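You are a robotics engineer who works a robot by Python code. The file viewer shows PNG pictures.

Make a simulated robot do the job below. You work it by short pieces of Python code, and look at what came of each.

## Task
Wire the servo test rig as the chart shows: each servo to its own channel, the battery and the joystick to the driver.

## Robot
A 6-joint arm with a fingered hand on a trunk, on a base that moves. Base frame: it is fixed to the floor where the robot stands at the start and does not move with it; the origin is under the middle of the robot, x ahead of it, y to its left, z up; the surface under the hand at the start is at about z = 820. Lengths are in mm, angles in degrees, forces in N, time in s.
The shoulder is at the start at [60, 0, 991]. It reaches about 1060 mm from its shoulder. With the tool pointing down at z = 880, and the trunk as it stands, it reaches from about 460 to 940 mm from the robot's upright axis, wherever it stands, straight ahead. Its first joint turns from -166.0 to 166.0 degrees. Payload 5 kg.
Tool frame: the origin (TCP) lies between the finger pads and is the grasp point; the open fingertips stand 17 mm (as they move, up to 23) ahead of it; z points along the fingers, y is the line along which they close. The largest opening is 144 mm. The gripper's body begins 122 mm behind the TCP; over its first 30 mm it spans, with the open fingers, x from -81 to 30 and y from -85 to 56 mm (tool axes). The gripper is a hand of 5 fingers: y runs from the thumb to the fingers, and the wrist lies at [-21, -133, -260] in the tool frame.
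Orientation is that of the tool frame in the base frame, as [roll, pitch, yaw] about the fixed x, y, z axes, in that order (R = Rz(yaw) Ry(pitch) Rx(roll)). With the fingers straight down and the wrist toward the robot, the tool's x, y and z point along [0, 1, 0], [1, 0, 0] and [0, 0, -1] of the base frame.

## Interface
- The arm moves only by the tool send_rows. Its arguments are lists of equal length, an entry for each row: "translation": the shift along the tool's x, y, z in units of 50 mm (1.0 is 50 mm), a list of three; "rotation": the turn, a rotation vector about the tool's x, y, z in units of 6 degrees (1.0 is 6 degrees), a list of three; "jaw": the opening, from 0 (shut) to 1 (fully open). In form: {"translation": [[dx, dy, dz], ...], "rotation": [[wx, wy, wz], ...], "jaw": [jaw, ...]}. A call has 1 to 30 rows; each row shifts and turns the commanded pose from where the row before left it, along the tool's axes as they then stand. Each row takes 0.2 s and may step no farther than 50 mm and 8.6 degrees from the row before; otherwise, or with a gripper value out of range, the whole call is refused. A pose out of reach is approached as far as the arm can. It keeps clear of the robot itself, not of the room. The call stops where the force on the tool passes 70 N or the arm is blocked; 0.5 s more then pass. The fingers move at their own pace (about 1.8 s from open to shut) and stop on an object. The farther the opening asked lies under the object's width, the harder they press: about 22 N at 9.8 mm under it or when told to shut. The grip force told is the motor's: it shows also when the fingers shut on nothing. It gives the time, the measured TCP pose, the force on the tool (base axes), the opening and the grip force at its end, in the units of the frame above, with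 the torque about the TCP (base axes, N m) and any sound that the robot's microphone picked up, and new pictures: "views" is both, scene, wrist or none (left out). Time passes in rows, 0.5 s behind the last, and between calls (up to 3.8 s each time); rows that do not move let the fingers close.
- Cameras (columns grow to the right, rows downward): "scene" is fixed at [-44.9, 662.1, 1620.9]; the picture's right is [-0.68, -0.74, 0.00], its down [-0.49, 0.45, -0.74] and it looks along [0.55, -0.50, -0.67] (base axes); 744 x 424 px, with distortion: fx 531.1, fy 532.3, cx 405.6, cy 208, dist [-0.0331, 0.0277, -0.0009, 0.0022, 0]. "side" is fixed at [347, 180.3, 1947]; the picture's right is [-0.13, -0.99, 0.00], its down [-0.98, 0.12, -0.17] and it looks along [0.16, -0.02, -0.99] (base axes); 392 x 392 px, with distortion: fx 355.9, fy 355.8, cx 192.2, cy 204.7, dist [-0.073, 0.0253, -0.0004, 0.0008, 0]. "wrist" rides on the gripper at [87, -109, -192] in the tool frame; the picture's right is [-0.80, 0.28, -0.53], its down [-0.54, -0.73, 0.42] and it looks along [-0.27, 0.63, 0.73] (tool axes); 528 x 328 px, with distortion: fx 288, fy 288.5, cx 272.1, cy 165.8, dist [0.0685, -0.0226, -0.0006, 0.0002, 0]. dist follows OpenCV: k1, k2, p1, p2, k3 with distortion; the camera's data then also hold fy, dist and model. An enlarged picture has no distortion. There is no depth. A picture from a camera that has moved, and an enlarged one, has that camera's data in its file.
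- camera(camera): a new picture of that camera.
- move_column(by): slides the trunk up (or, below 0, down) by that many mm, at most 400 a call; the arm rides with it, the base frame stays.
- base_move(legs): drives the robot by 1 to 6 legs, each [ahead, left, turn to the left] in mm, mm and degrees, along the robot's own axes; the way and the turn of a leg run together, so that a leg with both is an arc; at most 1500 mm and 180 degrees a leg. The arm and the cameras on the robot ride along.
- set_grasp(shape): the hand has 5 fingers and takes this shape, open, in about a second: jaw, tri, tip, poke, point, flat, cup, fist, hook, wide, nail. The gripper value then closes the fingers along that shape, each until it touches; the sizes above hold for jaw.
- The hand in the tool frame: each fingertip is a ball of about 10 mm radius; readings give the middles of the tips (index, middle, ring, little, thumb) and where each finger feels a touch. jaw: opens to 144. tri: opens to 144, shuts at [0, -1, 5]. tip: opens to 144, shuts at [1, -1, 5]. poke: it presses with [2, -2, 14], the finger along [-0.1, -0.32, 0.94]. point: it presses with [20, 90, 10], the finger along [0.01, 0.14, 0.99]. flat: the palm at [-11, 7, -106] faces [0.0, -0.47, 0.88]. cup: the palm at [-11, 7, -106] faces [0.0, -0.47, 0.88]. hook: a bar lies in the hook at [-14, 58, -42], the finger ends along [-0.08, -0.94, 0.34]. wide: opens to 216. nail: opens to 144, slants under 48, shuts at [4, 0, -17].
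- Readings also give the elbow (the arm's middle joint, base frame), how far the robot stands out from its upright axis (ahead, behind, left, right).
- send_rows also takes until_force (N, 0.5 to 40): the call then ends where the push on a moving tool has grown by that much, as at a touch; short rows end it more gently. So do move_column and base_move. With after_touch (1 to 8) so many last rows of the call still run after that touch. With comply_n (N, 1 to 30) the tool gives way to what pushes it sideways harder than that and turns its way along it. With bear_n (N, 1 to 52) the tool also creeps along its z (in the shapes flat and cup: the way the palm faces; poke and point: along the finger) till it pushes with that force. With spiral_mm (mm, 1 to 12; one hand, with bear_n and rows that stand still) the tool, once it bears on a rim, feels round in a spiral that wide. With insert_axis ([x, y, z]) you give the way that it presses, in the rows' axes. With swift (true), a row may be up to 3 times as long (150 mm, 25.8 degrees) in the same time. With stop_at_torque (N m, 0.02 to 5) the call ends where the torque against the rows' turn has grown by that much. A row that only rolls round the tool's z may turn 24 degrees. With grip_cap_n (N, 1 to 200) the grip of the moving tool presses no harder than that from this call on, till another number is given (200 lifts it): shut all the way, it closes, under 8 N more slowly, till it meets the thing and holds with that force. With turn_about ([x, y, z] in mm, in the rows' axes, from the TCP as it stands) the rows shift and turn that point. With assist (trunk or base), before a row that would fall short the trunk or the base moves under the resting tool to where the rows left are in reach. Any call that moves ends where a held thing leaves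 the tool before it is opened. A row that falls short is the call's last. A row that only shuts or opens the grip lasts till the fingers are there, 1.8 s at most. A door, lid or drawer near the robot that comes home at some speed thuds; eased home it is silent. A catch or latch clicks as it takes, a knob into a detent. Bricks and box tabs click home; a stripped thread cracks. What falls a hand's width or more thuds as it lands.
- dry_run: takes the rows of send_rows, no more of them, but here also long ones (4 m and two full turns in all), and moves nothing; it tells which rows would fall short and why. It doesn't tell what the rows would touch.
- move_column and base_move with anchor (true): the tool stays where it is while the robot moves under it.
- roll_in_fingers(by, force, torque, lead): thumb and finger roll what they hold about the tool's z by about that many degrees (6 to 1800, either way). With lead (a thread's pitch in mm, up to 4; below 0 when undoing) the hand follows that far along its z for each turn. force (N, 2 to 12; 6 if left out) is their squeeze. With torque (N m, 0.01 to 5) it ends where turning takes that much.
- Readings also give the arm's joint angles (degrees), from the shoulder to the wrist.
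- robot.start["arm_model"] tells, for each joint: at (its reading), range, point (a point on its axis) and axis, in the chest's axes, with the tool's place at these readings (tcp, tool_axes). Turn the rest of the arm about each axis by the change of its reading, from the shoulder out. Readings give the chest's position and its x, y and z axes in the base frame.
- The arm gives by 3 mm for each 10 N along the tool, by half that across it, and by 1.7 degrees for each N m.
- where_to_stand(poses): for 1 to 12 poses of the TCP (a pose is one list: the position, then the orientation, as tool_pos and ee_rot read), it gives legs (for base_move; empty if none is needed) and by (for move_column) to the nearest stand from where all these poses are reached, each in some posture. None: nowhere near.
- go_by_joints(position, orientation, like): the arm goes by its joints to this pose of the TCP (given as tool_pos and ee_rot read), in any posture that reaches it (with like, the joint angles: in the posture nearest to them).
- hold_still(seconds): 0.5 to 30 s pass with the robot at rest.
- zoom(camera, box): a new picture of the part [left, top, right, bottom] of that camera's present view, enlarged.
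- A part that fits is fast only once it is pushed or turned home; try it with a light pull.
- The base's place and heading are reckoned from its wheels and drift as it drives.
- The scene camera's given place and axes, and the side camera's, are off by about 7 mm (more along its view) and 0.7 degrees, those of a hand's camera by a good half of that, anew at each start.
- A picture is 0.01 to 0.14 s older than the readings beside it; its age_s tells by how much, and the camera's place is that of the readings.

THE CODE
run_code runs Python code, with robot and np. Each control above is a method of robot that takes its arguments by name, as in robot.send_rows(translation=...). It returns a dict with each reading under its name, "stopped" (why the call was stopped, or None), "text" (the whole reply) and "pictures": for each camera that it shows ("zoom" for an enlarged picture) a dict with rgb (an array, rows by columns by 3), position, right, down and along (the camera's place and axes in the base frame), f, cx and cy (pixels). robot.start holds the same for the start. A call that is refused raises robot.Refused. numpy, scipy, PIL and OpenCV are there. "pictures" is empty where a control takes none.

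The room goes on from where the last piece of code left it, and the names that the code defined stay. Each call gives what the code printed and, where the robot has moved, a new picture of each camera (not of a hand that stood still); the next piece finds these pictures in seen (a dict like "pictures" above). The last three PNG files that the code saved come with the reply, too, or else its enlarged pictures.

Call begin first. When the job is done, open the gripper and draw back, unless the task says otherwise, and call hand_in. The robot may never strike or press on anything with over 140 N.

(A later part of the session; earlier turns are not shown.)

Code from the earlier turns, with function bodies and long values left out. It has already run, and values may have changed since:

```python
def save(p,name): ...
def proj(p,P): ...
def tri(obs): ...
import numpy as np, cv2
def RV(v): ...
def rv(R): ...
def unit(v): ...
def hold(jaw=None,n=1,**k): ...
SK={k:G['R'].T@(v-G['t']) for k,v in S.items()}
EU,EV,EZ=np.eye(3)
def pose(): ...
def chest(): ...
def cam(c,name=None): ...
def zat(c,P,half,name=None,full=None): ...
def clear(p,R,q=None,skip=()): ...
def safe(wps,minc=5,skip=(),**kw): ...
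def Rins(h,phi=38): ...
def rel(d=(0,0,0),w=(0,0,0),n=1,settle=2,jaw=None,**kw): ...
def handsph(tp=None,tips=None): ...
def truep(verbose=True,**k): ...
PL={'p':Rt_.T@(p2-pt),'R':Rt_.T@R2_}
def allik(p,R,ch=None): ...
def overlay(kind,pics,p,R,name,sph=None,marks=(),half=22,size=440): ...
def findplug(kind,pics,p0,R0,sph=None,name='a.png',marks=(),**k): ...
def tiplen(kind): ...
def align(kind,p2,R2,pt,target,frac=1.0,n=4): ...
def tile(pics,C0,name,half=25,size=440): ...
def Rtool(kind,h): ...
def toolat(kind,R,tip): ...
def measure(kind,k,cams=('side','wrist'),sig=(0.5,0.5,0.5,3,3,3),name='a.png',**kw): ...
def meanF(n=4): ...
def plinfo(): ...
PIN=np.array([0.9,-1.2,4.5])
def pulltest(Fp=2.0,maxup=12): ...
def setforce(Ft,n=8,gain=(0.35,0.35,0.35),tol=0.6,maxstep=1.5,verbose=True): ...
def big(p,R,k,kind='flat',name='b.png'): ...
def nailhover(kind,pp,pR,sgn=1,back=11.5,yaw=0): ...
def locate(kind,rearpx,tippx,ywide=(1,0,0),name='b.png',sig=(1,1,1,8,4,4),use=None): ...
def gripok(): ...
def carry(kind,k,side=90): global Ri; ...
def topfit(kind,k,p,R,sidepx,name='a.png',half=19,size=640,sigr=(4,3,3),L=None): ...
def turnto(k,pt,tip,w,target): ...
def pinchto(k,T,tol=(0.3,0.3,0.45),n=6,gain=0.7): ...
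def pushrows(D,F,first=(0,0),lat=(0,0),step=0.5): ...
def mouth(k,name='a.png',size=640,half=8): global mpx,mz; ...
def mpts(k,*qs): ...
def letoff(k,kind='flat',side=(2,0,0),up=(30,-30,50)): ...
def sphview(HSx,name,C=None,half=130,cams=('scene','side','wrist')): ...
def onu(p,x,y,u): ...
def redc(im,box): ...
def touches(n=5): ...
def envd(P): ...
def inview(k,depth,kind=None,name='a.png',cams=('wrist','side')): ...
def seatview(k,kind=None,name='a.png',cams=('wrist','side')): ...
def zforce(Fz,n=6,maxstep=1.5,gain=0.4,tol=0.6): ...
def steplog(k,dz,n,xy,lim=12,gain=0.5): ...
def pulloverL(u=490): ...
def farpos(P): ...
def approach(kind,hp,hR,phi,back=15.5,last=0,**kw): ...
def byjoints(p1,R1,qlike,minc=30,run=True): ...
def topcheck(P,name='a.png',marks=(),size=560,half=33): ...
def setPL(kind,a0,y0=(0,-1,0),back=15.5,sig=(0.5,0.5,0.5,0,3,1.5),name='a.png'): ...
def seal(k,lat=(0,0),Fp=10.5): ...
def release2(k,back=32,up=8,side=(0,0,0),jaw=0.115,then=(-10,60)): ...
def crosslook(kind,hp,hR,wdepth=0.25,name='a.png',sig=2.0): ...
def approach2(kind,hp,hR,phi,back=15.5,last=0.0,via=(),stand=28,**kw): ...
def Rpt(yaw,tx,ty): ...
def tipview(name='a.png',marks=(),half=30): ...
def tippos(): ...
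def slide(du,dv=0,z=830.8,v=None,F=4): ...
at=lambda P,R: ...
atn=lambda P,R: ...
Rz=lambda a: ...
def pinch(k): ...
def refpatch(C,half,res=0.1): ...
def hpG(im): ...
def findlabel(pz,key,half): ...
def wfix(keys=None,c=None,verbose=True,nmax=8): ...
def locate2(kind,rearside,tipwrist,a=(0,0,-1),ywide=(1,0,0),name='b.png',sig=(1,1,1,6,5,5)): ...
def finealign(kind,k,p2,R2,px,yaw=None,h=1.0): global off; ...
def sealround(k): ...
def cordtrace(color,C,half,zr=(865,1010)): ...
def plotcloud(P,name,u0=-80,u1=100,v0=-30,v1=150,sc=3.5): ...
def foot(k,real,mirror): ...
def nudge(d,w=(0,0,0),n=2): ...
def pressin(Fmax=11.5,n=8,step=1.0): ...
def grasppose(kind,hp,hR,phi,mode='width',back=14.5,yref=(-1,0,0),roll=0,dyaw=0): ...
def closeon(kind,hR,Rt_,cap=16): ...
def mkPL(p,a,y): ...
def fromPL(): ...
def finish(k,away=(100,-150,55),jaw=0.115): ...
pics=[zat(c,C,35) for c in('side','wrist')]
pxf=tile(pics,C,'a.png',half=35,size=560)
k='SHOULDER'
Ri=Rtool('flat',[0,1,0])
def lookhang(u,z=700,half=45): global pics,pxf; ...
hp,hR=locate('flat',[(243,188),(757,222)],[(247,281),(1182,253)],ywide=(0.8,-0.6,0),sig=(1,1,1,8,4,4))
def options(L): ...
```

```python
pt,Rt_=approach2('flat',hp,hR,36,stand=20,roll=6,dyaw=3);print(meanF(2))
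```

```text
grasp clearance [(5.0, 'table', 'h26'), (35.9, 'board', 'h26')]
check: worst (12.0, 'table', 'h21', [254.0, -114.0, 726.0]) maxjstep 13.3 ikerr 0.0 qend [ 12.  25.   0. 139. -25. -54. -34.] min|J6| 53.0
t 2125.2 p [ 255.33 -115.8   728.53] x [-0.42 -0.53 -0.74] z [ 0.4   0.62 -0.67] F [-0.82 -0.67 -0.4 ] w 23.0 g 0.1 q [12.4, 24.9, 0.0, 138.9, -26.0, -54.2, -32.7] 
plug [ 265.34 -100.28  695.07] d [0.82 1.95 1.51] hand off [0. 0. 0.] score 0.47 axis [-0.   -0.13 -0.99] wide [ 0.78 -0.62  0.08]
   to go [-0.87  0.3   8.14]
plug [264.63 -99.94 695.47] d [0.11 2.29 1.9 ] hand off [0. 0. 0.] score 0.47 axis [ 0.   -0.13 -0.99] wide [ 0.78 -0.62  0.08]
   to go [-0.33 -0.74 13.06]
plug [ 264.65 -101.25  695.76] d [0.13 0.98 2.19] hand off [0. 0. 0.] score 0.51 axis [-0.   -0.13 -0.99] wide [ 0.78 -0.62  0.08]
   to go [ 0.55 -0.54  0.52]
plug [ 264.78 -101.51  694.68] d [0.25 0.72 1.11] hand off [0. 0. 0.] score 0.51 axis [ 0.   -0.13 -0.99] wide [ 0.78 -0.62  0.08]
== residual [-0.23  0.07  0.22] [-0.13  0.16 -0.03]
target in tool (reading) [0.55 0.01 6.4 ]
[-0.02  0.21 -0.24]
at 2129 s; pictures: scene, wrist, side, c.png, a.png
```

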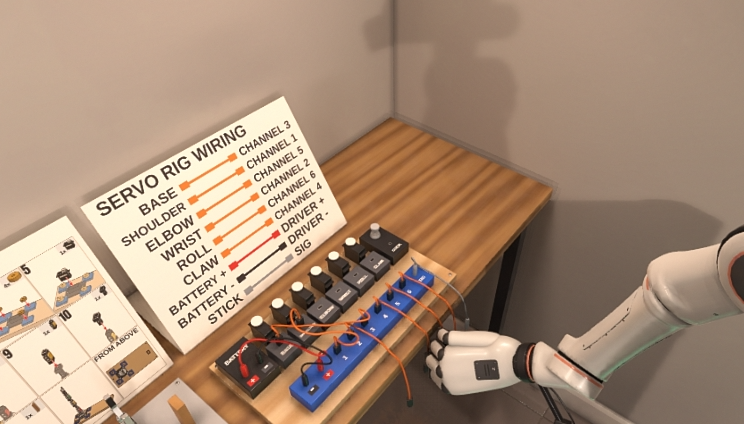

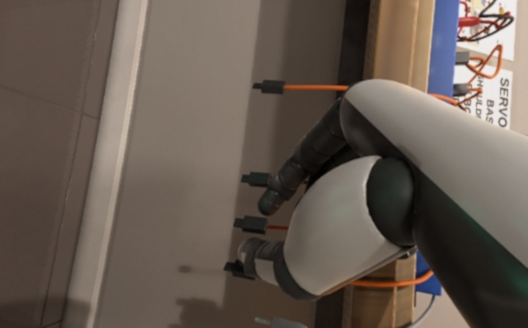

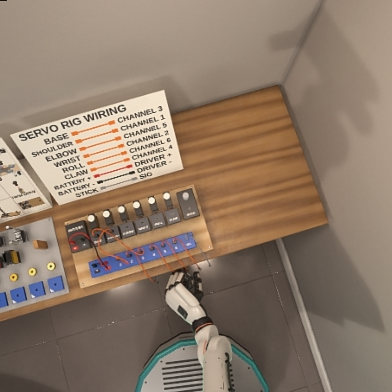

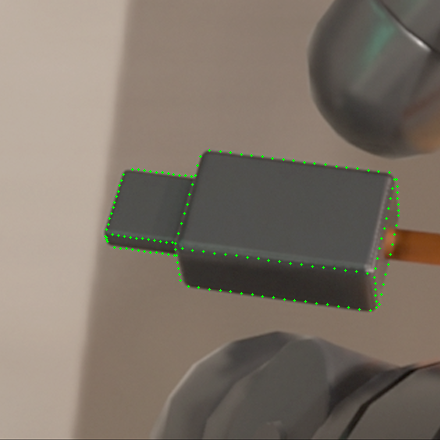

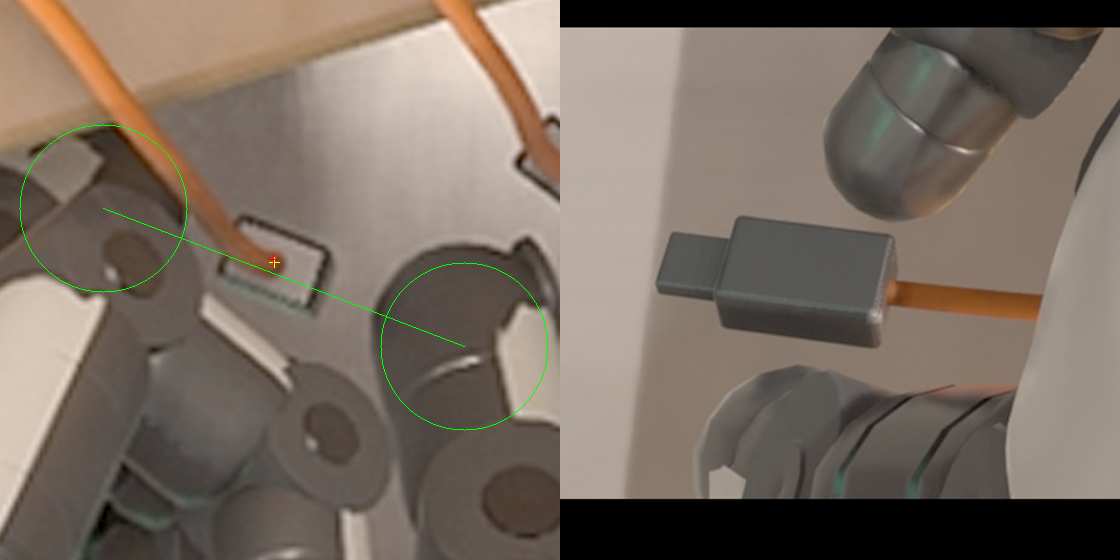

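```python
closeon('flat',hR,Rt_,cap=18)
k='ELBOW'
def liftup(u,dyaw=15):
    global Ri
    p,R=pose();Ri=Rtool('flat',[0,1,0]);print(rv(Ri@Rins([0,1,0],40).T))
    r=safe([(p+[-2,-22,10],R),(p+[-3,-45,45],RV([0,0,dyaw])@R),(np.array([u,-150,850.]),Ri),(np.array([u,-135,1000.]),Ri)],lin=10,ang=4,minc=4);print(gripok());touches(3)
    setPL('flat',PL['R'][:,0],y0=PL['R'][:,1],sig=(0.7,0.7,0.7,6,3,3))
    zat('scene',[u-20,-40,920],150,'b.png');topcheck(pose()[0]+pose()[1]@PIN,name='c.png')
if gripok(): liftup(262)
```

```text
z 713.7 p [ 262.3  -104.11] F [ 0.08  0.49 -0.5 ] w 3.6 g 4.7 touch [[1.7, 3.4, 6.2], None, None, None, [1.4, -9.3, 5.5]] | None | ['mean force: [-0.1, 0.13, 0.06]']
z 713.6 p [ 262.31 -104.01] F [-0.28 -0.46 -0.7 ] w 3.5 g 17.8 touch [[1.1, 3.1, 6.4], None, None, None, [-0.3, -8.9, 4.4]] | None | ['mean force: [0.09, 0.03, -0.23]']
touch idx [0.84 3.08 5.82] thumb [ 0.22 -9.14  4.94] centres [ 2.2 10.2  5.7] [ -1.  -16.7   4.4] mid [ 0.53 -3.03  5.38]
plug [269.18 -99.59 694.16] d [ 4.41  0.91 -0.9 ] hand off [0. 0. 0.] score 0.29 axis [ 0.07 -0.04 -1.  ] wide [ 0.82 -0.57  0.08]
in tool [12.08 -4.09 16.12] axis [ 0.73 -0.13  0.67] phi 42.4 wide [-0.1  -0.99 -0.08] pinch in plug [-16.33  -0.84   1.04]
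[-2.33  7.29 -0.56]
check: worst (24.0, 'table', 'h21', [260.0, -126.0, 724.0]) maxjstep 10.9 ikerr 0.0 qend [ 29.   4.   0. 116. -87. -88.  35.] min|J6| 56.0
t 2140.9 p [ 264.45 -133.08 1000.33] x [-0.1  -0.67 -0.74] z [-0.08  0.74 -0.66] F [ 0.31 -0.56  0.  ] w 3.5 g 18.3 q [29.7, 4.5, 0.0, 115.0, -86.5, -89.3, 34.9] 
True
touch idx [1.17 3.5  5.77] thumb [ 0.03 -8.87  5.4 ] centres [ 2.2 10.2  5.7] [ -1.  -16.7   4.4] mid [ 0.6  -2.68  5.58]
plug [ 267.9  -130.13  979.92] d [ 3.52 -0.51 -0.26] hand off [0. 0. 0.] score 0.33 axis [ 0.02 -0.06 -1.  ] wide [ 0.99 -0.11  0.03]
in tool [12.74 -5.09 13.97] axis [ 0.77 -0.15  0.62] phi 38.6 wide [-0.05 -0.98 -0.18] pinch in plug [-15.57  -1.55   0.2 ]
target in tool (reading) [ 0.9 -1.2  4.5]
at 2142 s; pictures: scene, wrist, side, a.png, b.png, c.png
```

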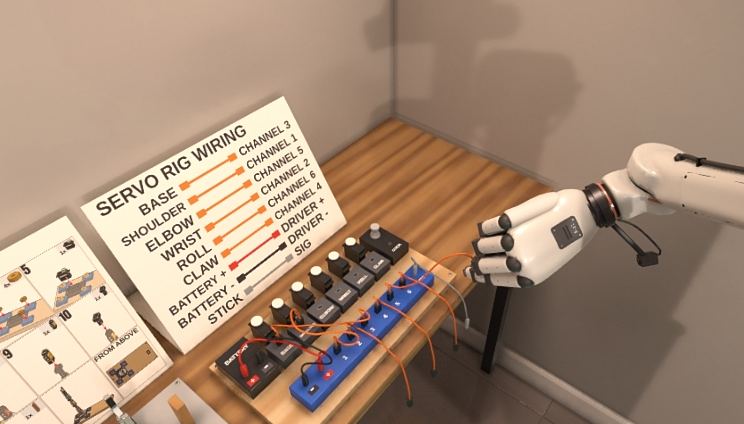

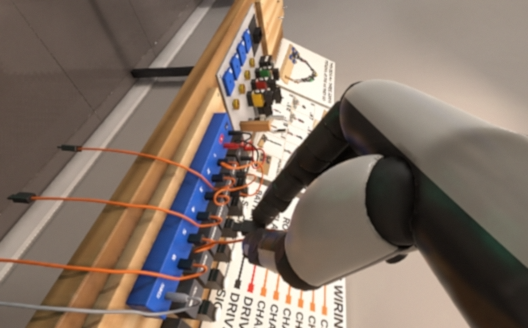

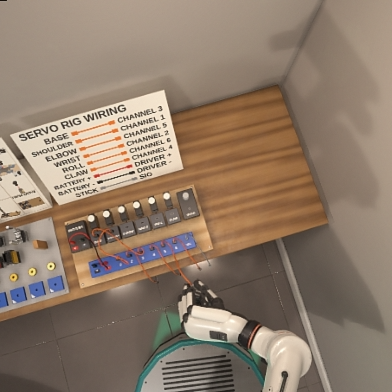

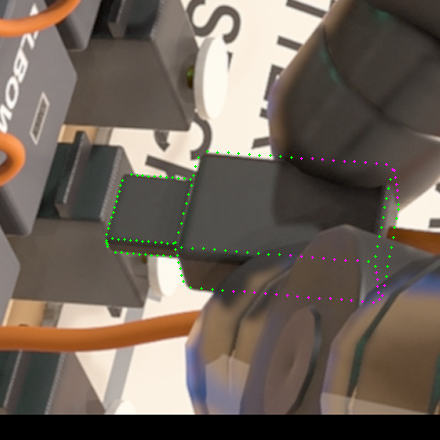

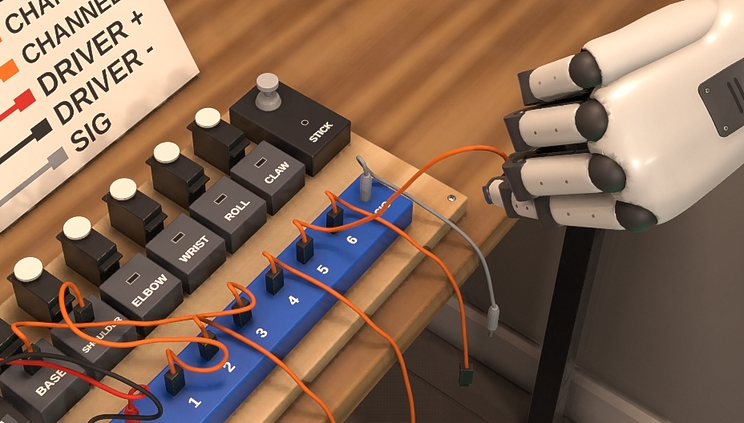

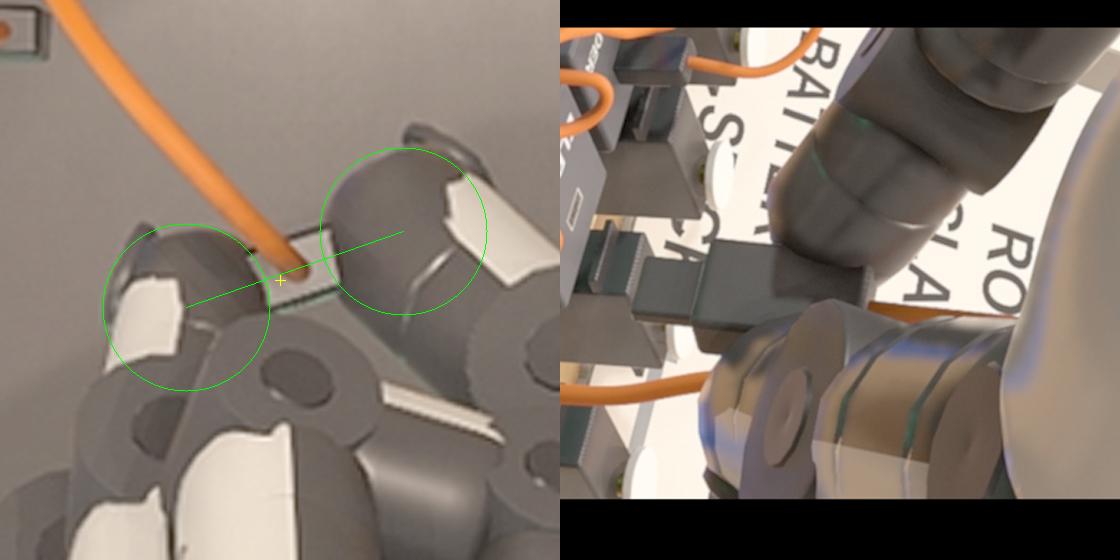

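```python
def sidefit(kind,px,yaw=None,name='a.png'):
    """px: centre of the rear face in the left tile of topcheck(); yaw: plug's present yaw in the rig frame"""
    L=20 if kind=='flat' else 26.5
    pr,Rr=pose();C=pr+Rr@PIN;zs=zat('side',C,25);sc=zs['f']/((C-zs['position'])@zs['along']);q=proj(zs,C)[0]+(np.array(px)-280)/8.35*sc
    pt,Rt_,cw=truep();p=pt+Rt_@PL['p'];R=Rt_@PL['R'];zw=cw(zat('wrist',p-3*R[:,0],20))
    top,err=tri([(zs,*q),(zw,*proj(zw,p-L*R[:,0])[0])]);print('top shift',top-(p-L*R[:,0]),err)
    a=unit(p+tiplen(kind)*R[:,0]+0.6*(top-(p-L*R[:,0]))-top);y=R[:,1] if yaw is None else RV([0,0,yaw])@EU
    y=unit(y-a*(a@y));R0=np.stack([a,y,np.cross(a,y)],1)
    p2,R2=findplug(kind,[zw],top+L*a,R0,handsph((pt,Rt_)),sig=(0.12,0.12,0.2,0.3,2,2),pivot=-L,name=None)
    PL.update(p=Rt_.T@(p2-pt),R=Rt_.T@R2);plinfo();overlay(kind,[zw,zs],p2,R2,name,half=19,size=640)
sidefit('flat',(297,269),yaw=2)
```

```text
wfix ['LSIG', 'L6', 'L5', 'L4', 'L3', 'L2', 'LCLAW', 'LROLL', 'L1', 'ROLL'] of 11 [-0.04 -1.43  0.15  0.01 -0.12  0.07]
true [ 265.12 -133.43  999.21] minus reading [ 0.67 -0.35 -0.92] [-0.23 -0.23  0.06]
top shift [-0.02  0.72 -0.16] [0.33, 0.33]
plug [ 267.79 -131.39  979.9 ] d [ 0.04 -0.22  0.15] hand off [0. 0. 0.] score 0.33 axis [ 0.02 -0.09 -1.  ] wide [1.   0.04 0.02]
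in tool [12.54 -5.11 14.18] axis [ 0.79 -0.15  0.6 ] phi 37.0 wide [-0.13 -0.99 -0.07] pinch in plug [-15.53  -1.65   0.68]
at 2142 s; pictures: a.png
```

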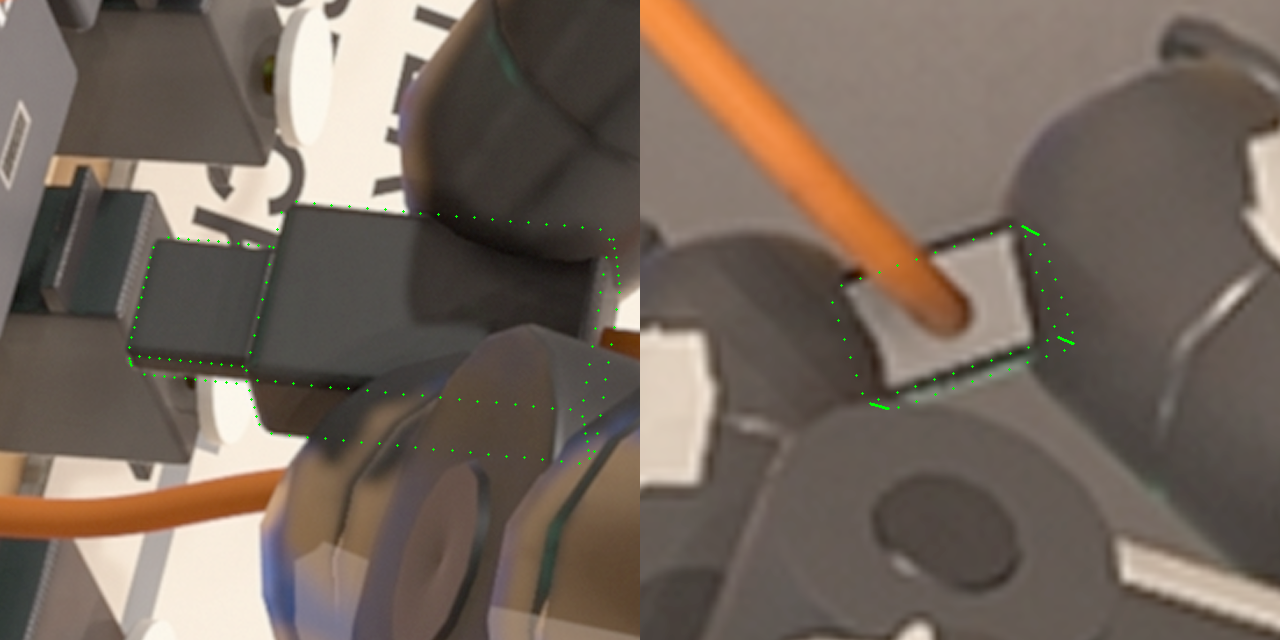

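```python
import inspect
print(pose(),chest())
Ri=Rtool('flat',[0,1,0]); hov=toolat('flat',Ri,SK[k]+[0,0,22]);print(Ri,hov, rv(Ri@pose()[1].T))
zat('scene',[200,0,900],260,'a.png')
```

```text
(array([ 264.45, -133.08, 1000.13]), array([[-0.1 , -0.99, -0.08],
       [-0.67,  0.01,  0.74],
       [-0.74,  0.13, -0.66]])) (array([ 131.17, -714.85,  990.03]), array([[ 0.17, -0.99,  0.  ],
       [ 0.99,  0.17,  0.  ],
       [-0.  ,  0.  ,  1.  ]]))
[[-0.13 -0.99 -0.07]
 [-0.6   0.03  0.8 ]
 [-0.79  0.15 -0.6 ]] [119.88  83.51 911.32] [ 4.99  0.86 -1.94]
at 2142 s; pictures: a.png
```

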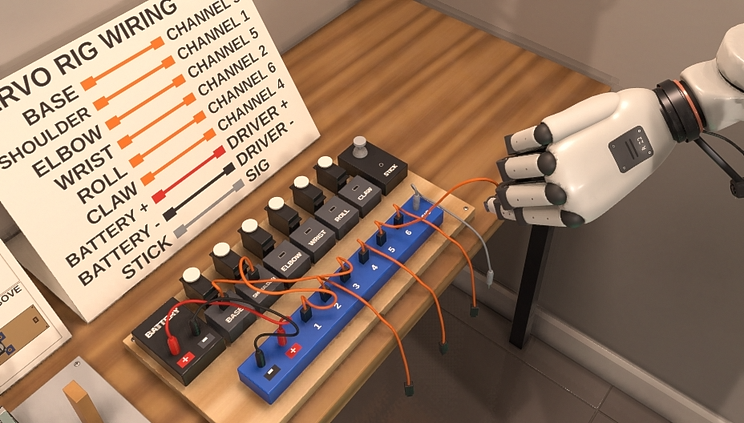

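```python
r=safe([(np.array([288,-75,1018.]),Ri),(np.array([280,10,1018.]),Ri),(np.array([225,82,1000.]),Ri),(np.array([150,90,965.]),Ri)],lin=8,ang=3)
print(gripok());touches(3)
zat('scene',[170,40,900],170,'a.png');zat('side',[170,30,900],170,'b.png');save(cam('wrist'),'c.png')
```

```text
check: worst (73.3, 'servos', 'h8', [150.0, 90.0, 965.0]) maxjstep 3.6 ikerr 0.0 qend [  7.  27.   0.  93. -81. -64.  27.] min|J6| 64.0
t 2151.5 p [148.83  86.4  963.93] x [-0.13 -0.6  -0.79] z [-0.06  0.8  -0.6 ] F [ 0.69 -0.12 -0.6 ] w 3.5 g 18.2 q [6.9, 26.4, 0.0, 93.6, -80.8, -63.8, 26.9] 
True
touch idx [1.5  2.87 5.87] thumb [-0.27 -8.97  4.57] centres [ 2.2 10.2  5.7] [ -1.  -16.7   4.4] mid [ 0.62 -3.05  5.22]
at 2152 s; pictures: scene, wrist, side, a.png, b.png, c.png
```

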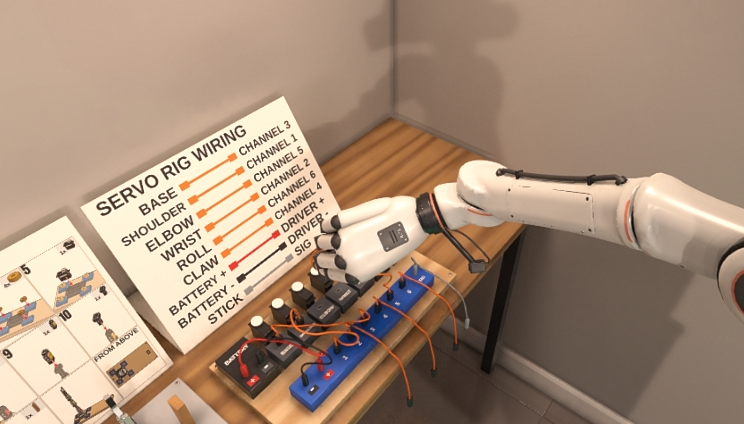

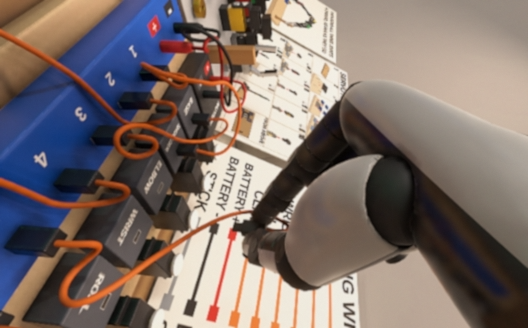

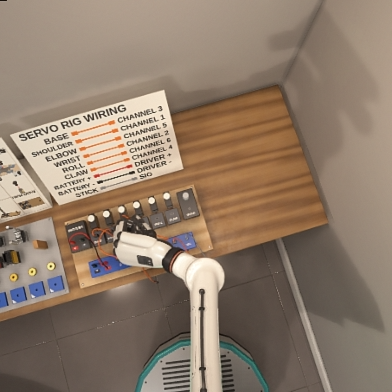

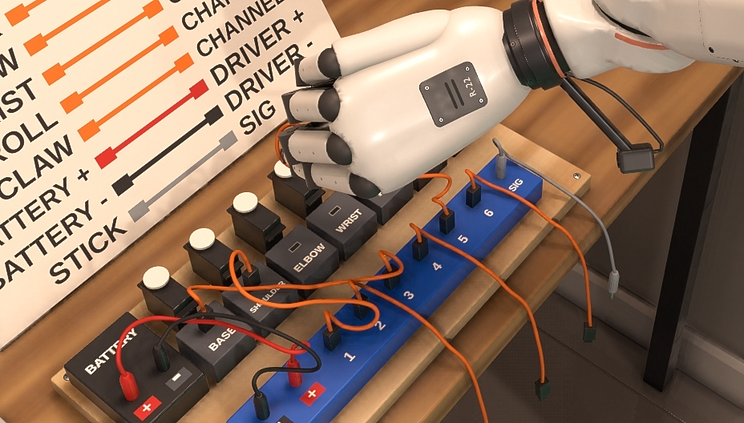

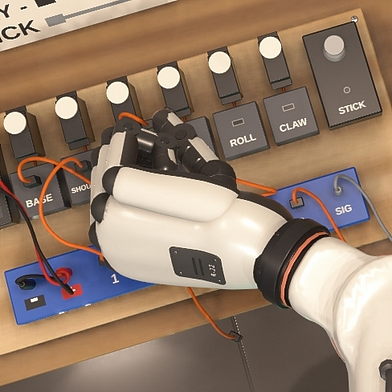

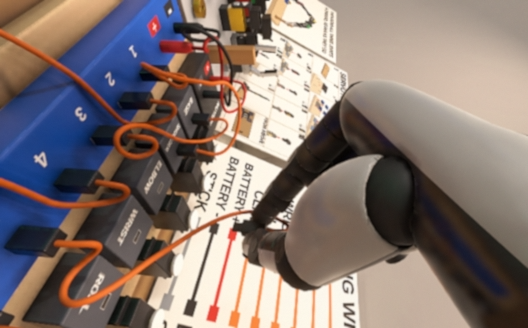

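```python
r=safe([(hov+[4,3,14],Ri),(hov,Ri)],lin=6,ang=3,until_force=3)
p2,R2,pt,e=measure('flat',k,cams=('wrist',),sig=(0.3,0.3,0.3,2,2,2))
zat('scene',[150,60,890],110,'b.png');save(cam('wrist'),'c.png')
```

```text
check: worst (25.3, 'plugSHOULDER', 'h0', [120.0, 84.0, 911.0]) maxjstep 4.1 ikerr 0.0 qend [  4.  29.   0.  98. -75. -61.  17.] min|J6| 61.0
t 2155.3 p [120.87  86.   911.43] x [-0.13 -0.6  -0.79] z [-0.06  0.8  -0.6 ] F [ 0.43  0.13 -0.4 ] w 3.5 g 17.8 q [4.1, 29.0, 0.0, 97.9, -75.3, -60.3, 17.4] 
wfix ['L5', 'L4', 'L3', 'L2', 'L1', 'LWRIST', 'WRIST', 'LELBOW', 'LD+', 'ELBOW', 'LSHOULDER'] of 11 [-0.86 -0.64 -0.28 -0.08 -0.05  0.04]
true [120.04  85.35 910.63] minus reading [-0.83 -0.65 -0.8 ] [-0.24 -0.08  0.05]
plug [122.66  89.41 891.76] d [0.1  0.47 0.24] hand off [-0.04  0.09  0.04] score 0.29 axis [ 0. -0. -1.] wide [1. 0. 0.]
in tool [12.13 -5.21 14.35] axis [ 0.79 -0.15  0.6 ] phi 37.3 wide [-0.13 -0.99 -0.06] w 3.5 g 17.8
== tip [ 0.41  2.18 21.54] skew [ 0.11  0.22 -0.14]
at 2170 s; pictures: scene, wrist, side, a.png, b.png, c.png
```

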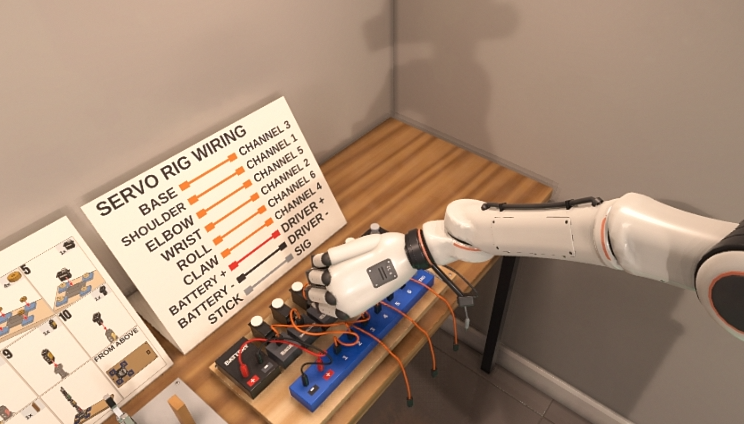

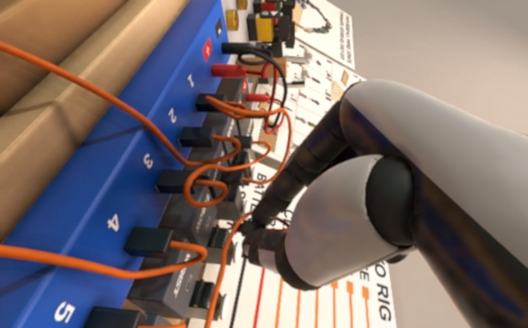

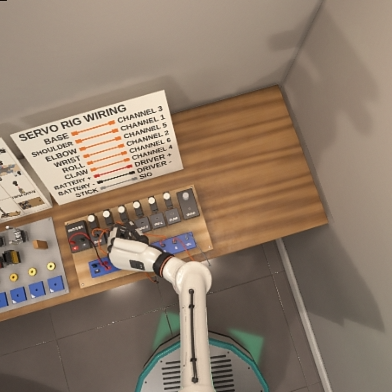

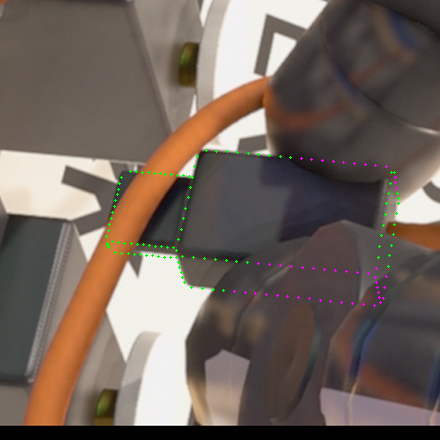

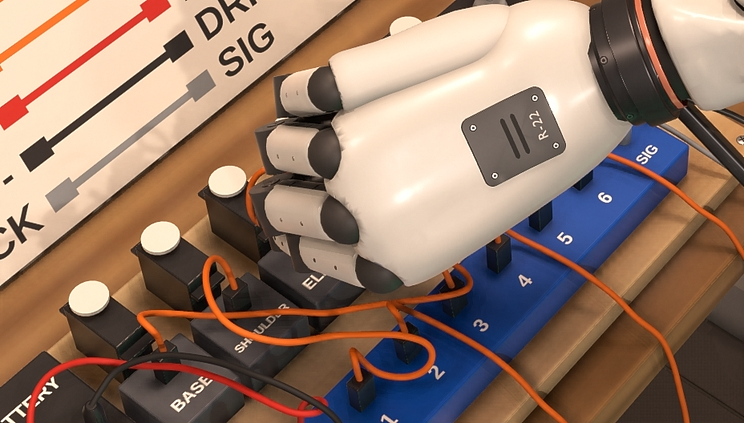

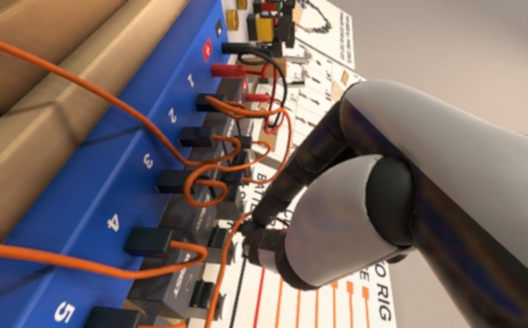

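```python
zat('wrist',SK[k]+[0,0,15],55,'a.png');zat('side',SK[k]+[20,-10,15],75,'b.png');zat('scene',SK[k]+[0,-10,20],50,'c.png')
```

```text
at 2177 s; pictures: a.png, b.png, c.png
```

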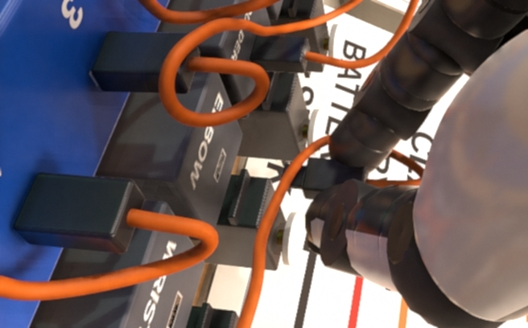

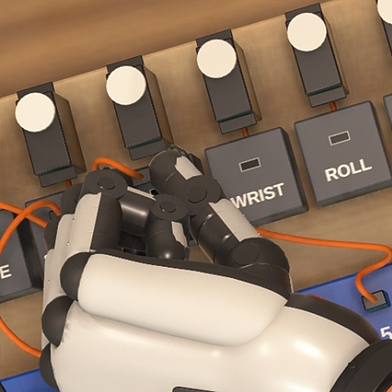

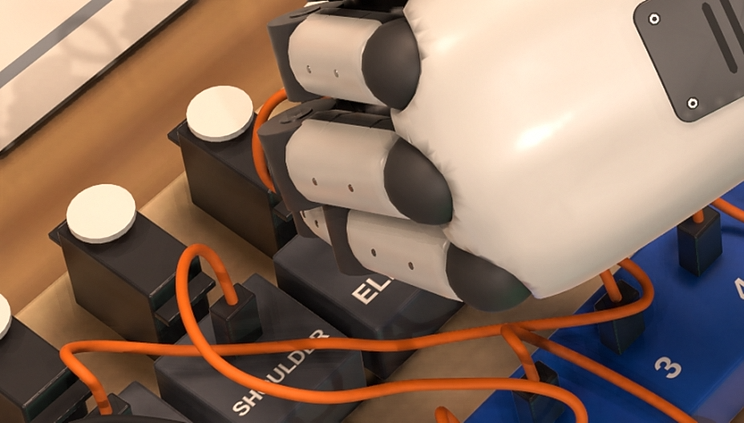

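```python
align('flat',p2,R2,pt,SK[k]+[0,0,5],frac=0.5)
p2,R2,pt,e=measure('flat',k,cams=('wrist',),sig=(0.3,0.3,0.3,2,2,2))
big(p2,R2,k);zat('wrist',SK[k]+[0,0,15],55,'c.png')
```

```text
align d [ -0.36  -2.21 -16.54] w [ 0.05  0.11 -0.07]
wfix ['L4', 'L3', 'L2', 'L1', 'LWRIST', 'WRIST', 'LD+', 'LELBOW', 'ELBOW', 'LSHOULDER', 'LD-'] of 11 [ 1.02 -1.57 -0.1  -0.06 -0.09  0.21]
true [117.52  83.1  894.78] minus reading [-0.65  0.4  -1.75] [-0.17 -0.2  -0.02]
plug [120.17  87.   875.85] d [-0.03 -0.07 -0.03] hand off [-0.05 -0.09  0.  ] score 0.29 axis [ 0.01 -0.02 -1.  ] wide [ 1.   -0.07  0.01]
in tool [12.14 -5.24 14.38] axis [ 0.8  -0.15  0.59] phi 36.4 wide [-0.1  -0.99 -0.13] w 3.4 g 18.6
== tip [-2.03 -0.34  5.63] skew [0.93 0.71 4.22]
at 2208 s; pictures: scene, wrist, side, a.png, b.png, c.png
```

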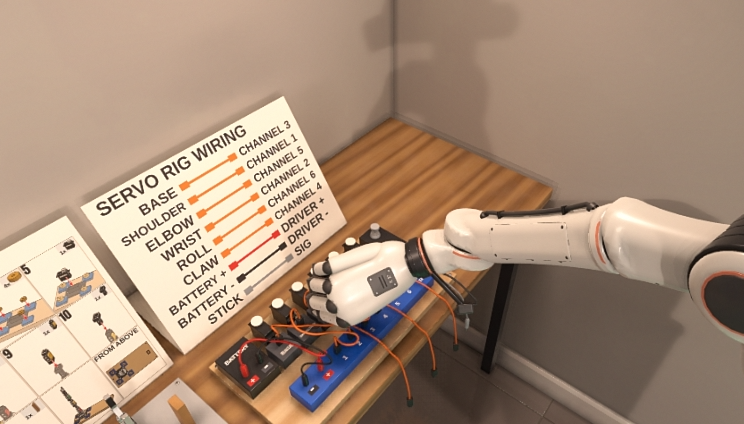

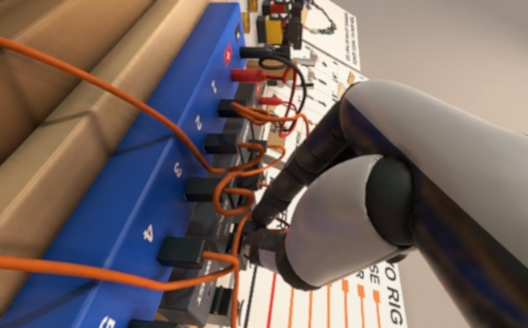

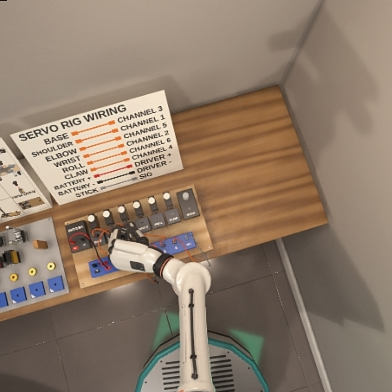

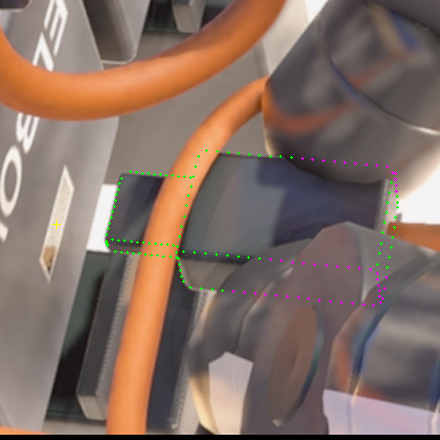

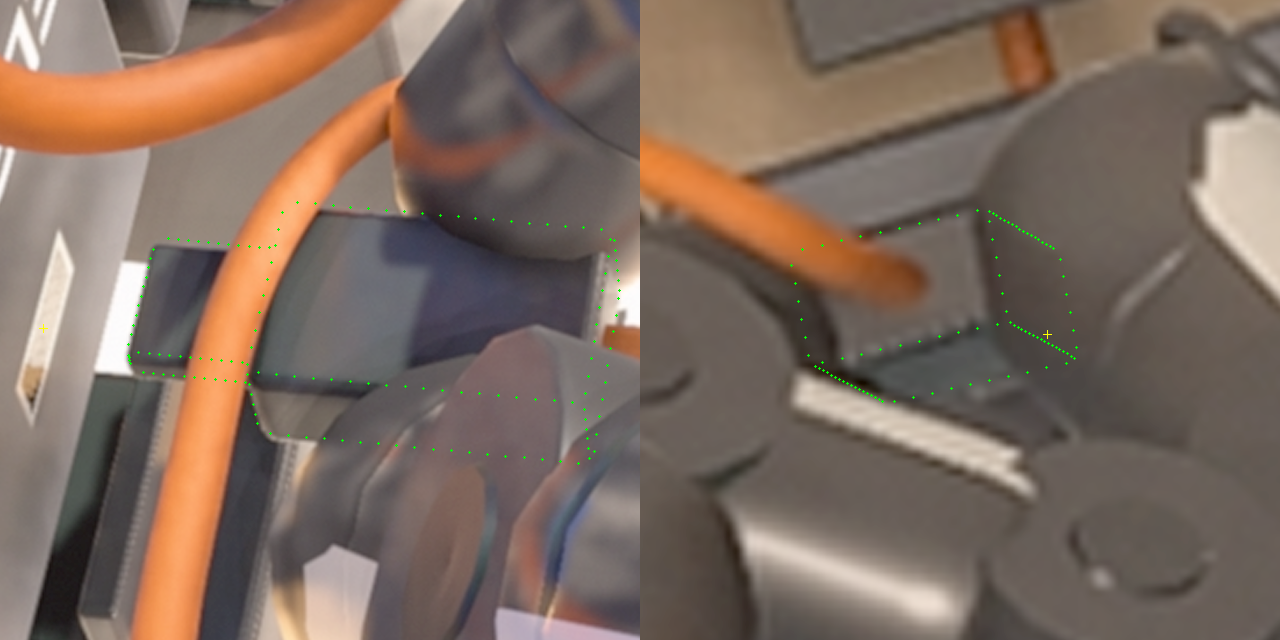

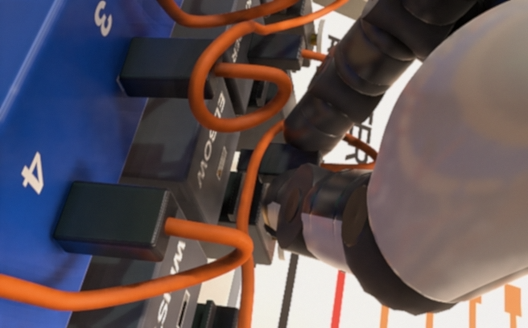

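```python
off=pinch(k)-e;print(off)
pinchto(k,off+[0,0,0.9]);inview(k,-0.9,name='b.png');mouth(k,'c.png')
```

```text
[-1.93 -0.76 23.15]
pinchto [[-3.99, -1.1, 28.77], [-0.91, -0.53, 25.14], [-2.74, -0.87, 24.05], [-2.73, -0.77, 24.07], [-2.02, -0.41, 23.88], [-1.05, -1.0, 23.87]]
pinch rel socket [-2.09 -0.61 23.71] n 9
at 2296 s; pictures: scene, wrist, side, b.png, c.png
```

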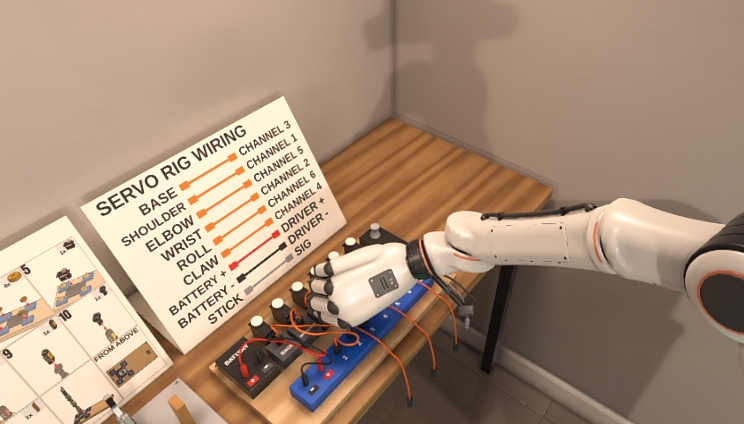

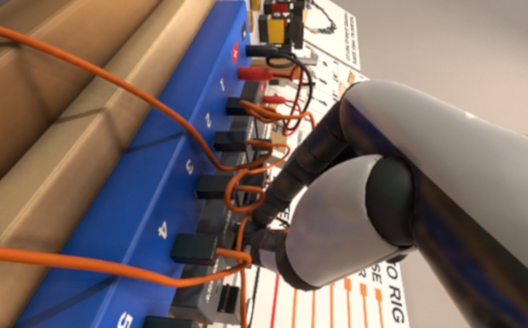

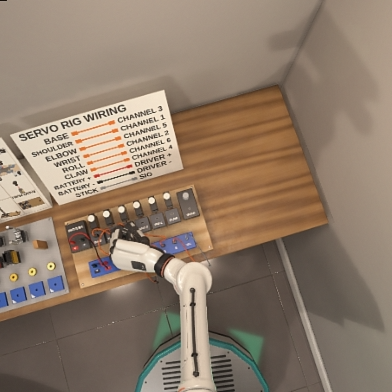

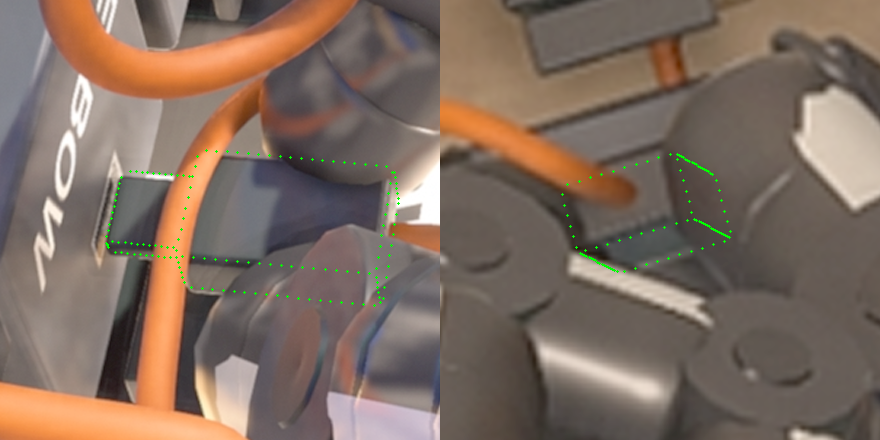

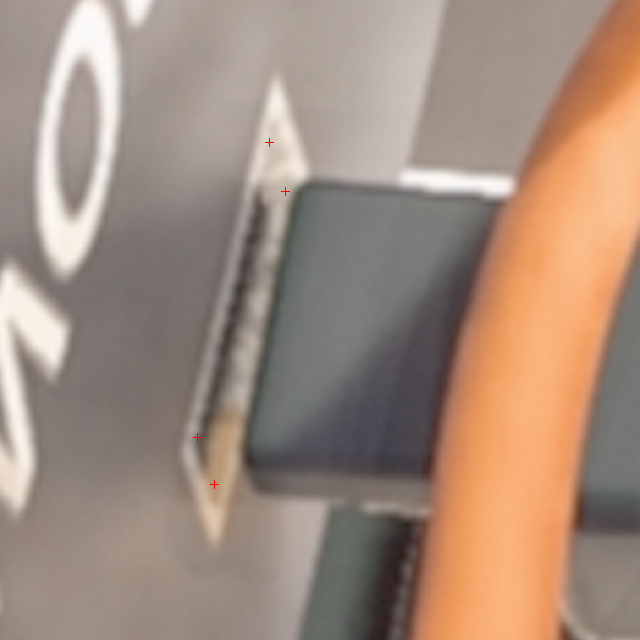

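```python
h,F=pushrows(7,4,first=(-0.7,0));print(pinch(k)-off);mouth(k,'c.png');inview(k,3,name='b.png')
```

```text
push stopped in row 11: t [] [-0.94 -0.76  1.48]
[ 0.15  0.25 -1.77]
pinch rel socket [-1.78 -0.52 21.38] n 9
at 2304 s; pictures: scene, wrist, side, c.png, b.png
```

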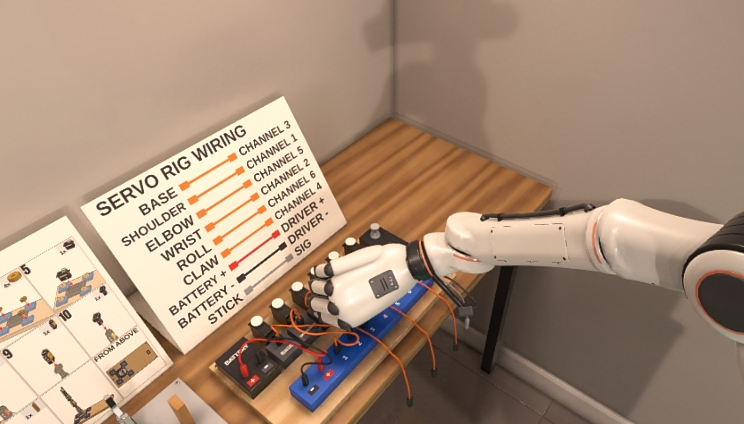

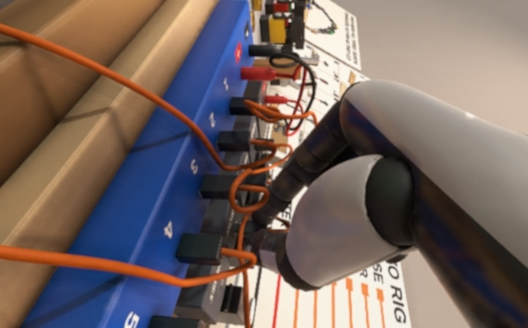

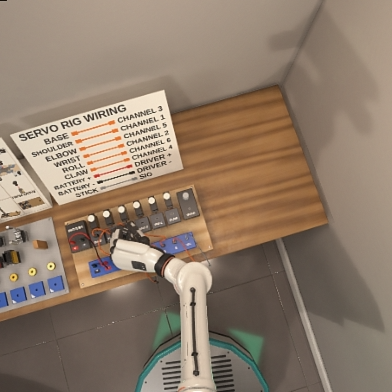

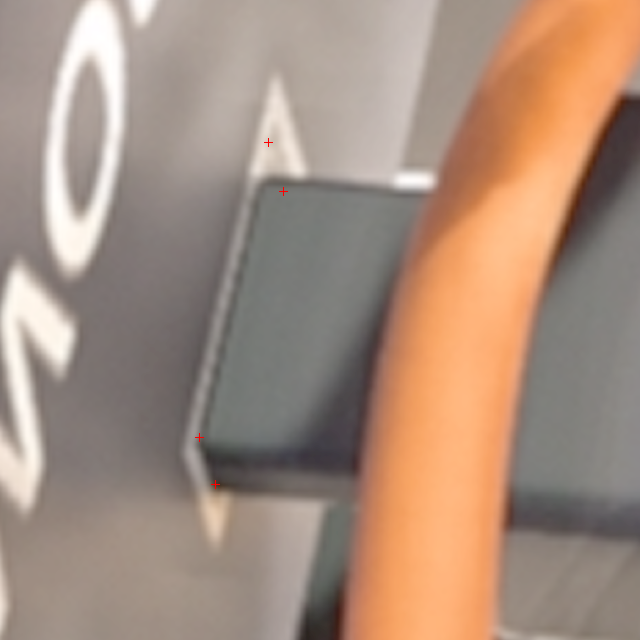

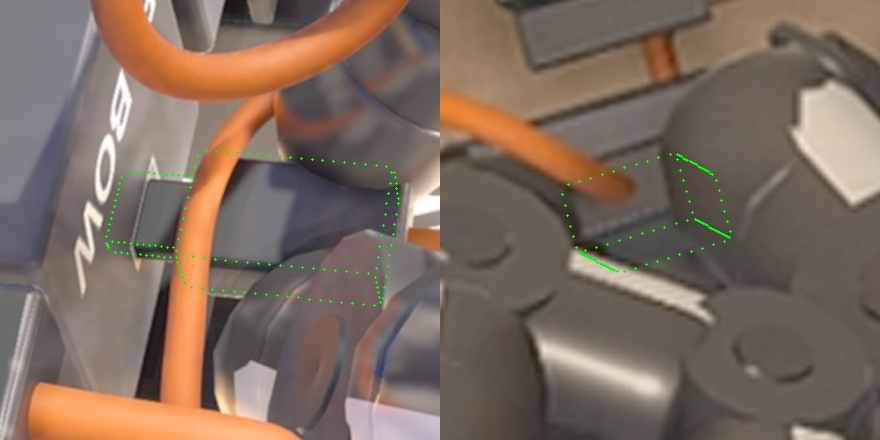

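```python
rel([-0.7,0,1.3],n=2);print(meanF(2),pinch(k)-off);mouth(k,'c.png')
```

```text
[-0.07  0.05 -0.09] [0.03 0.3  0.45]
at 2305 s; pictures: scene, wrist, side, c.png
```

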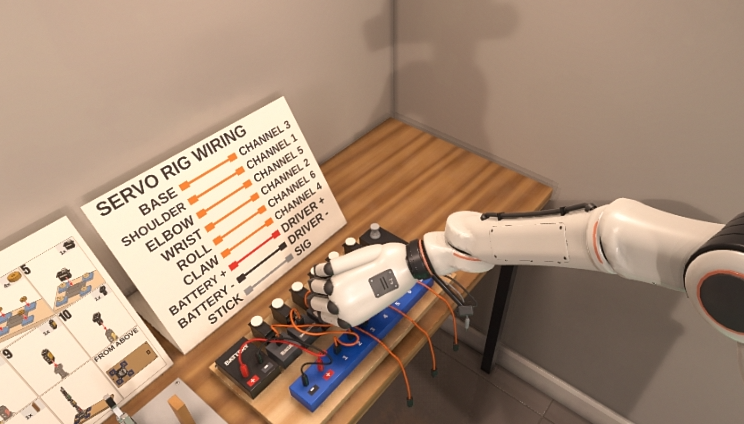

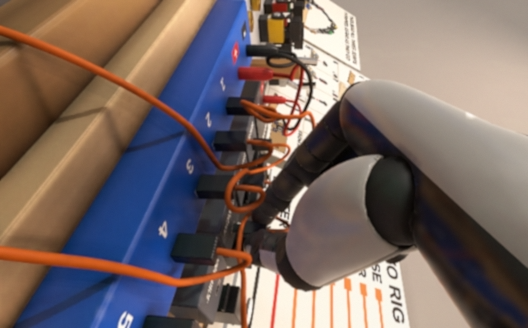

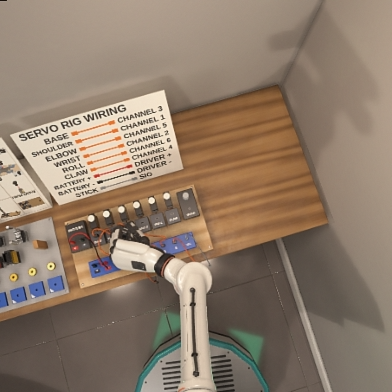

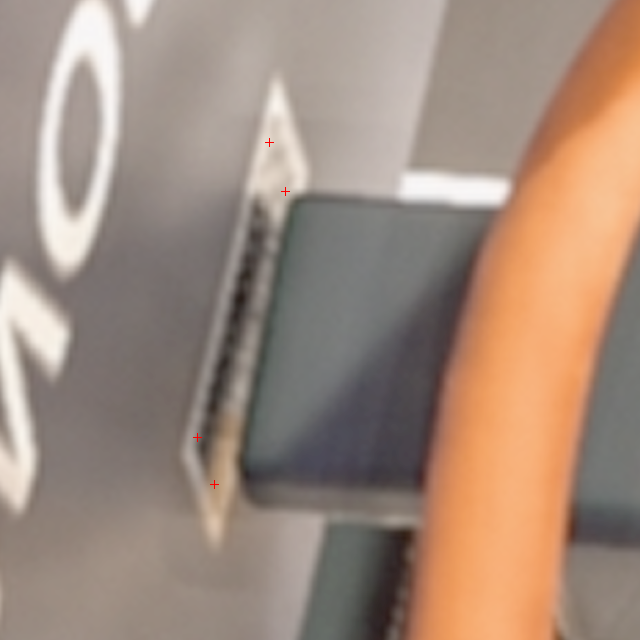

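```python
rel([-0.6,-0.7,0],n=2);print(meanF(2),pinch(k)-off);mouth(k,'c.png')
```

```text
[ 0.2  -0.08 -0.06] [-1.16 -0.65  0.41]
at 2307 s; pictures: scene, wrist, side, c.png
```

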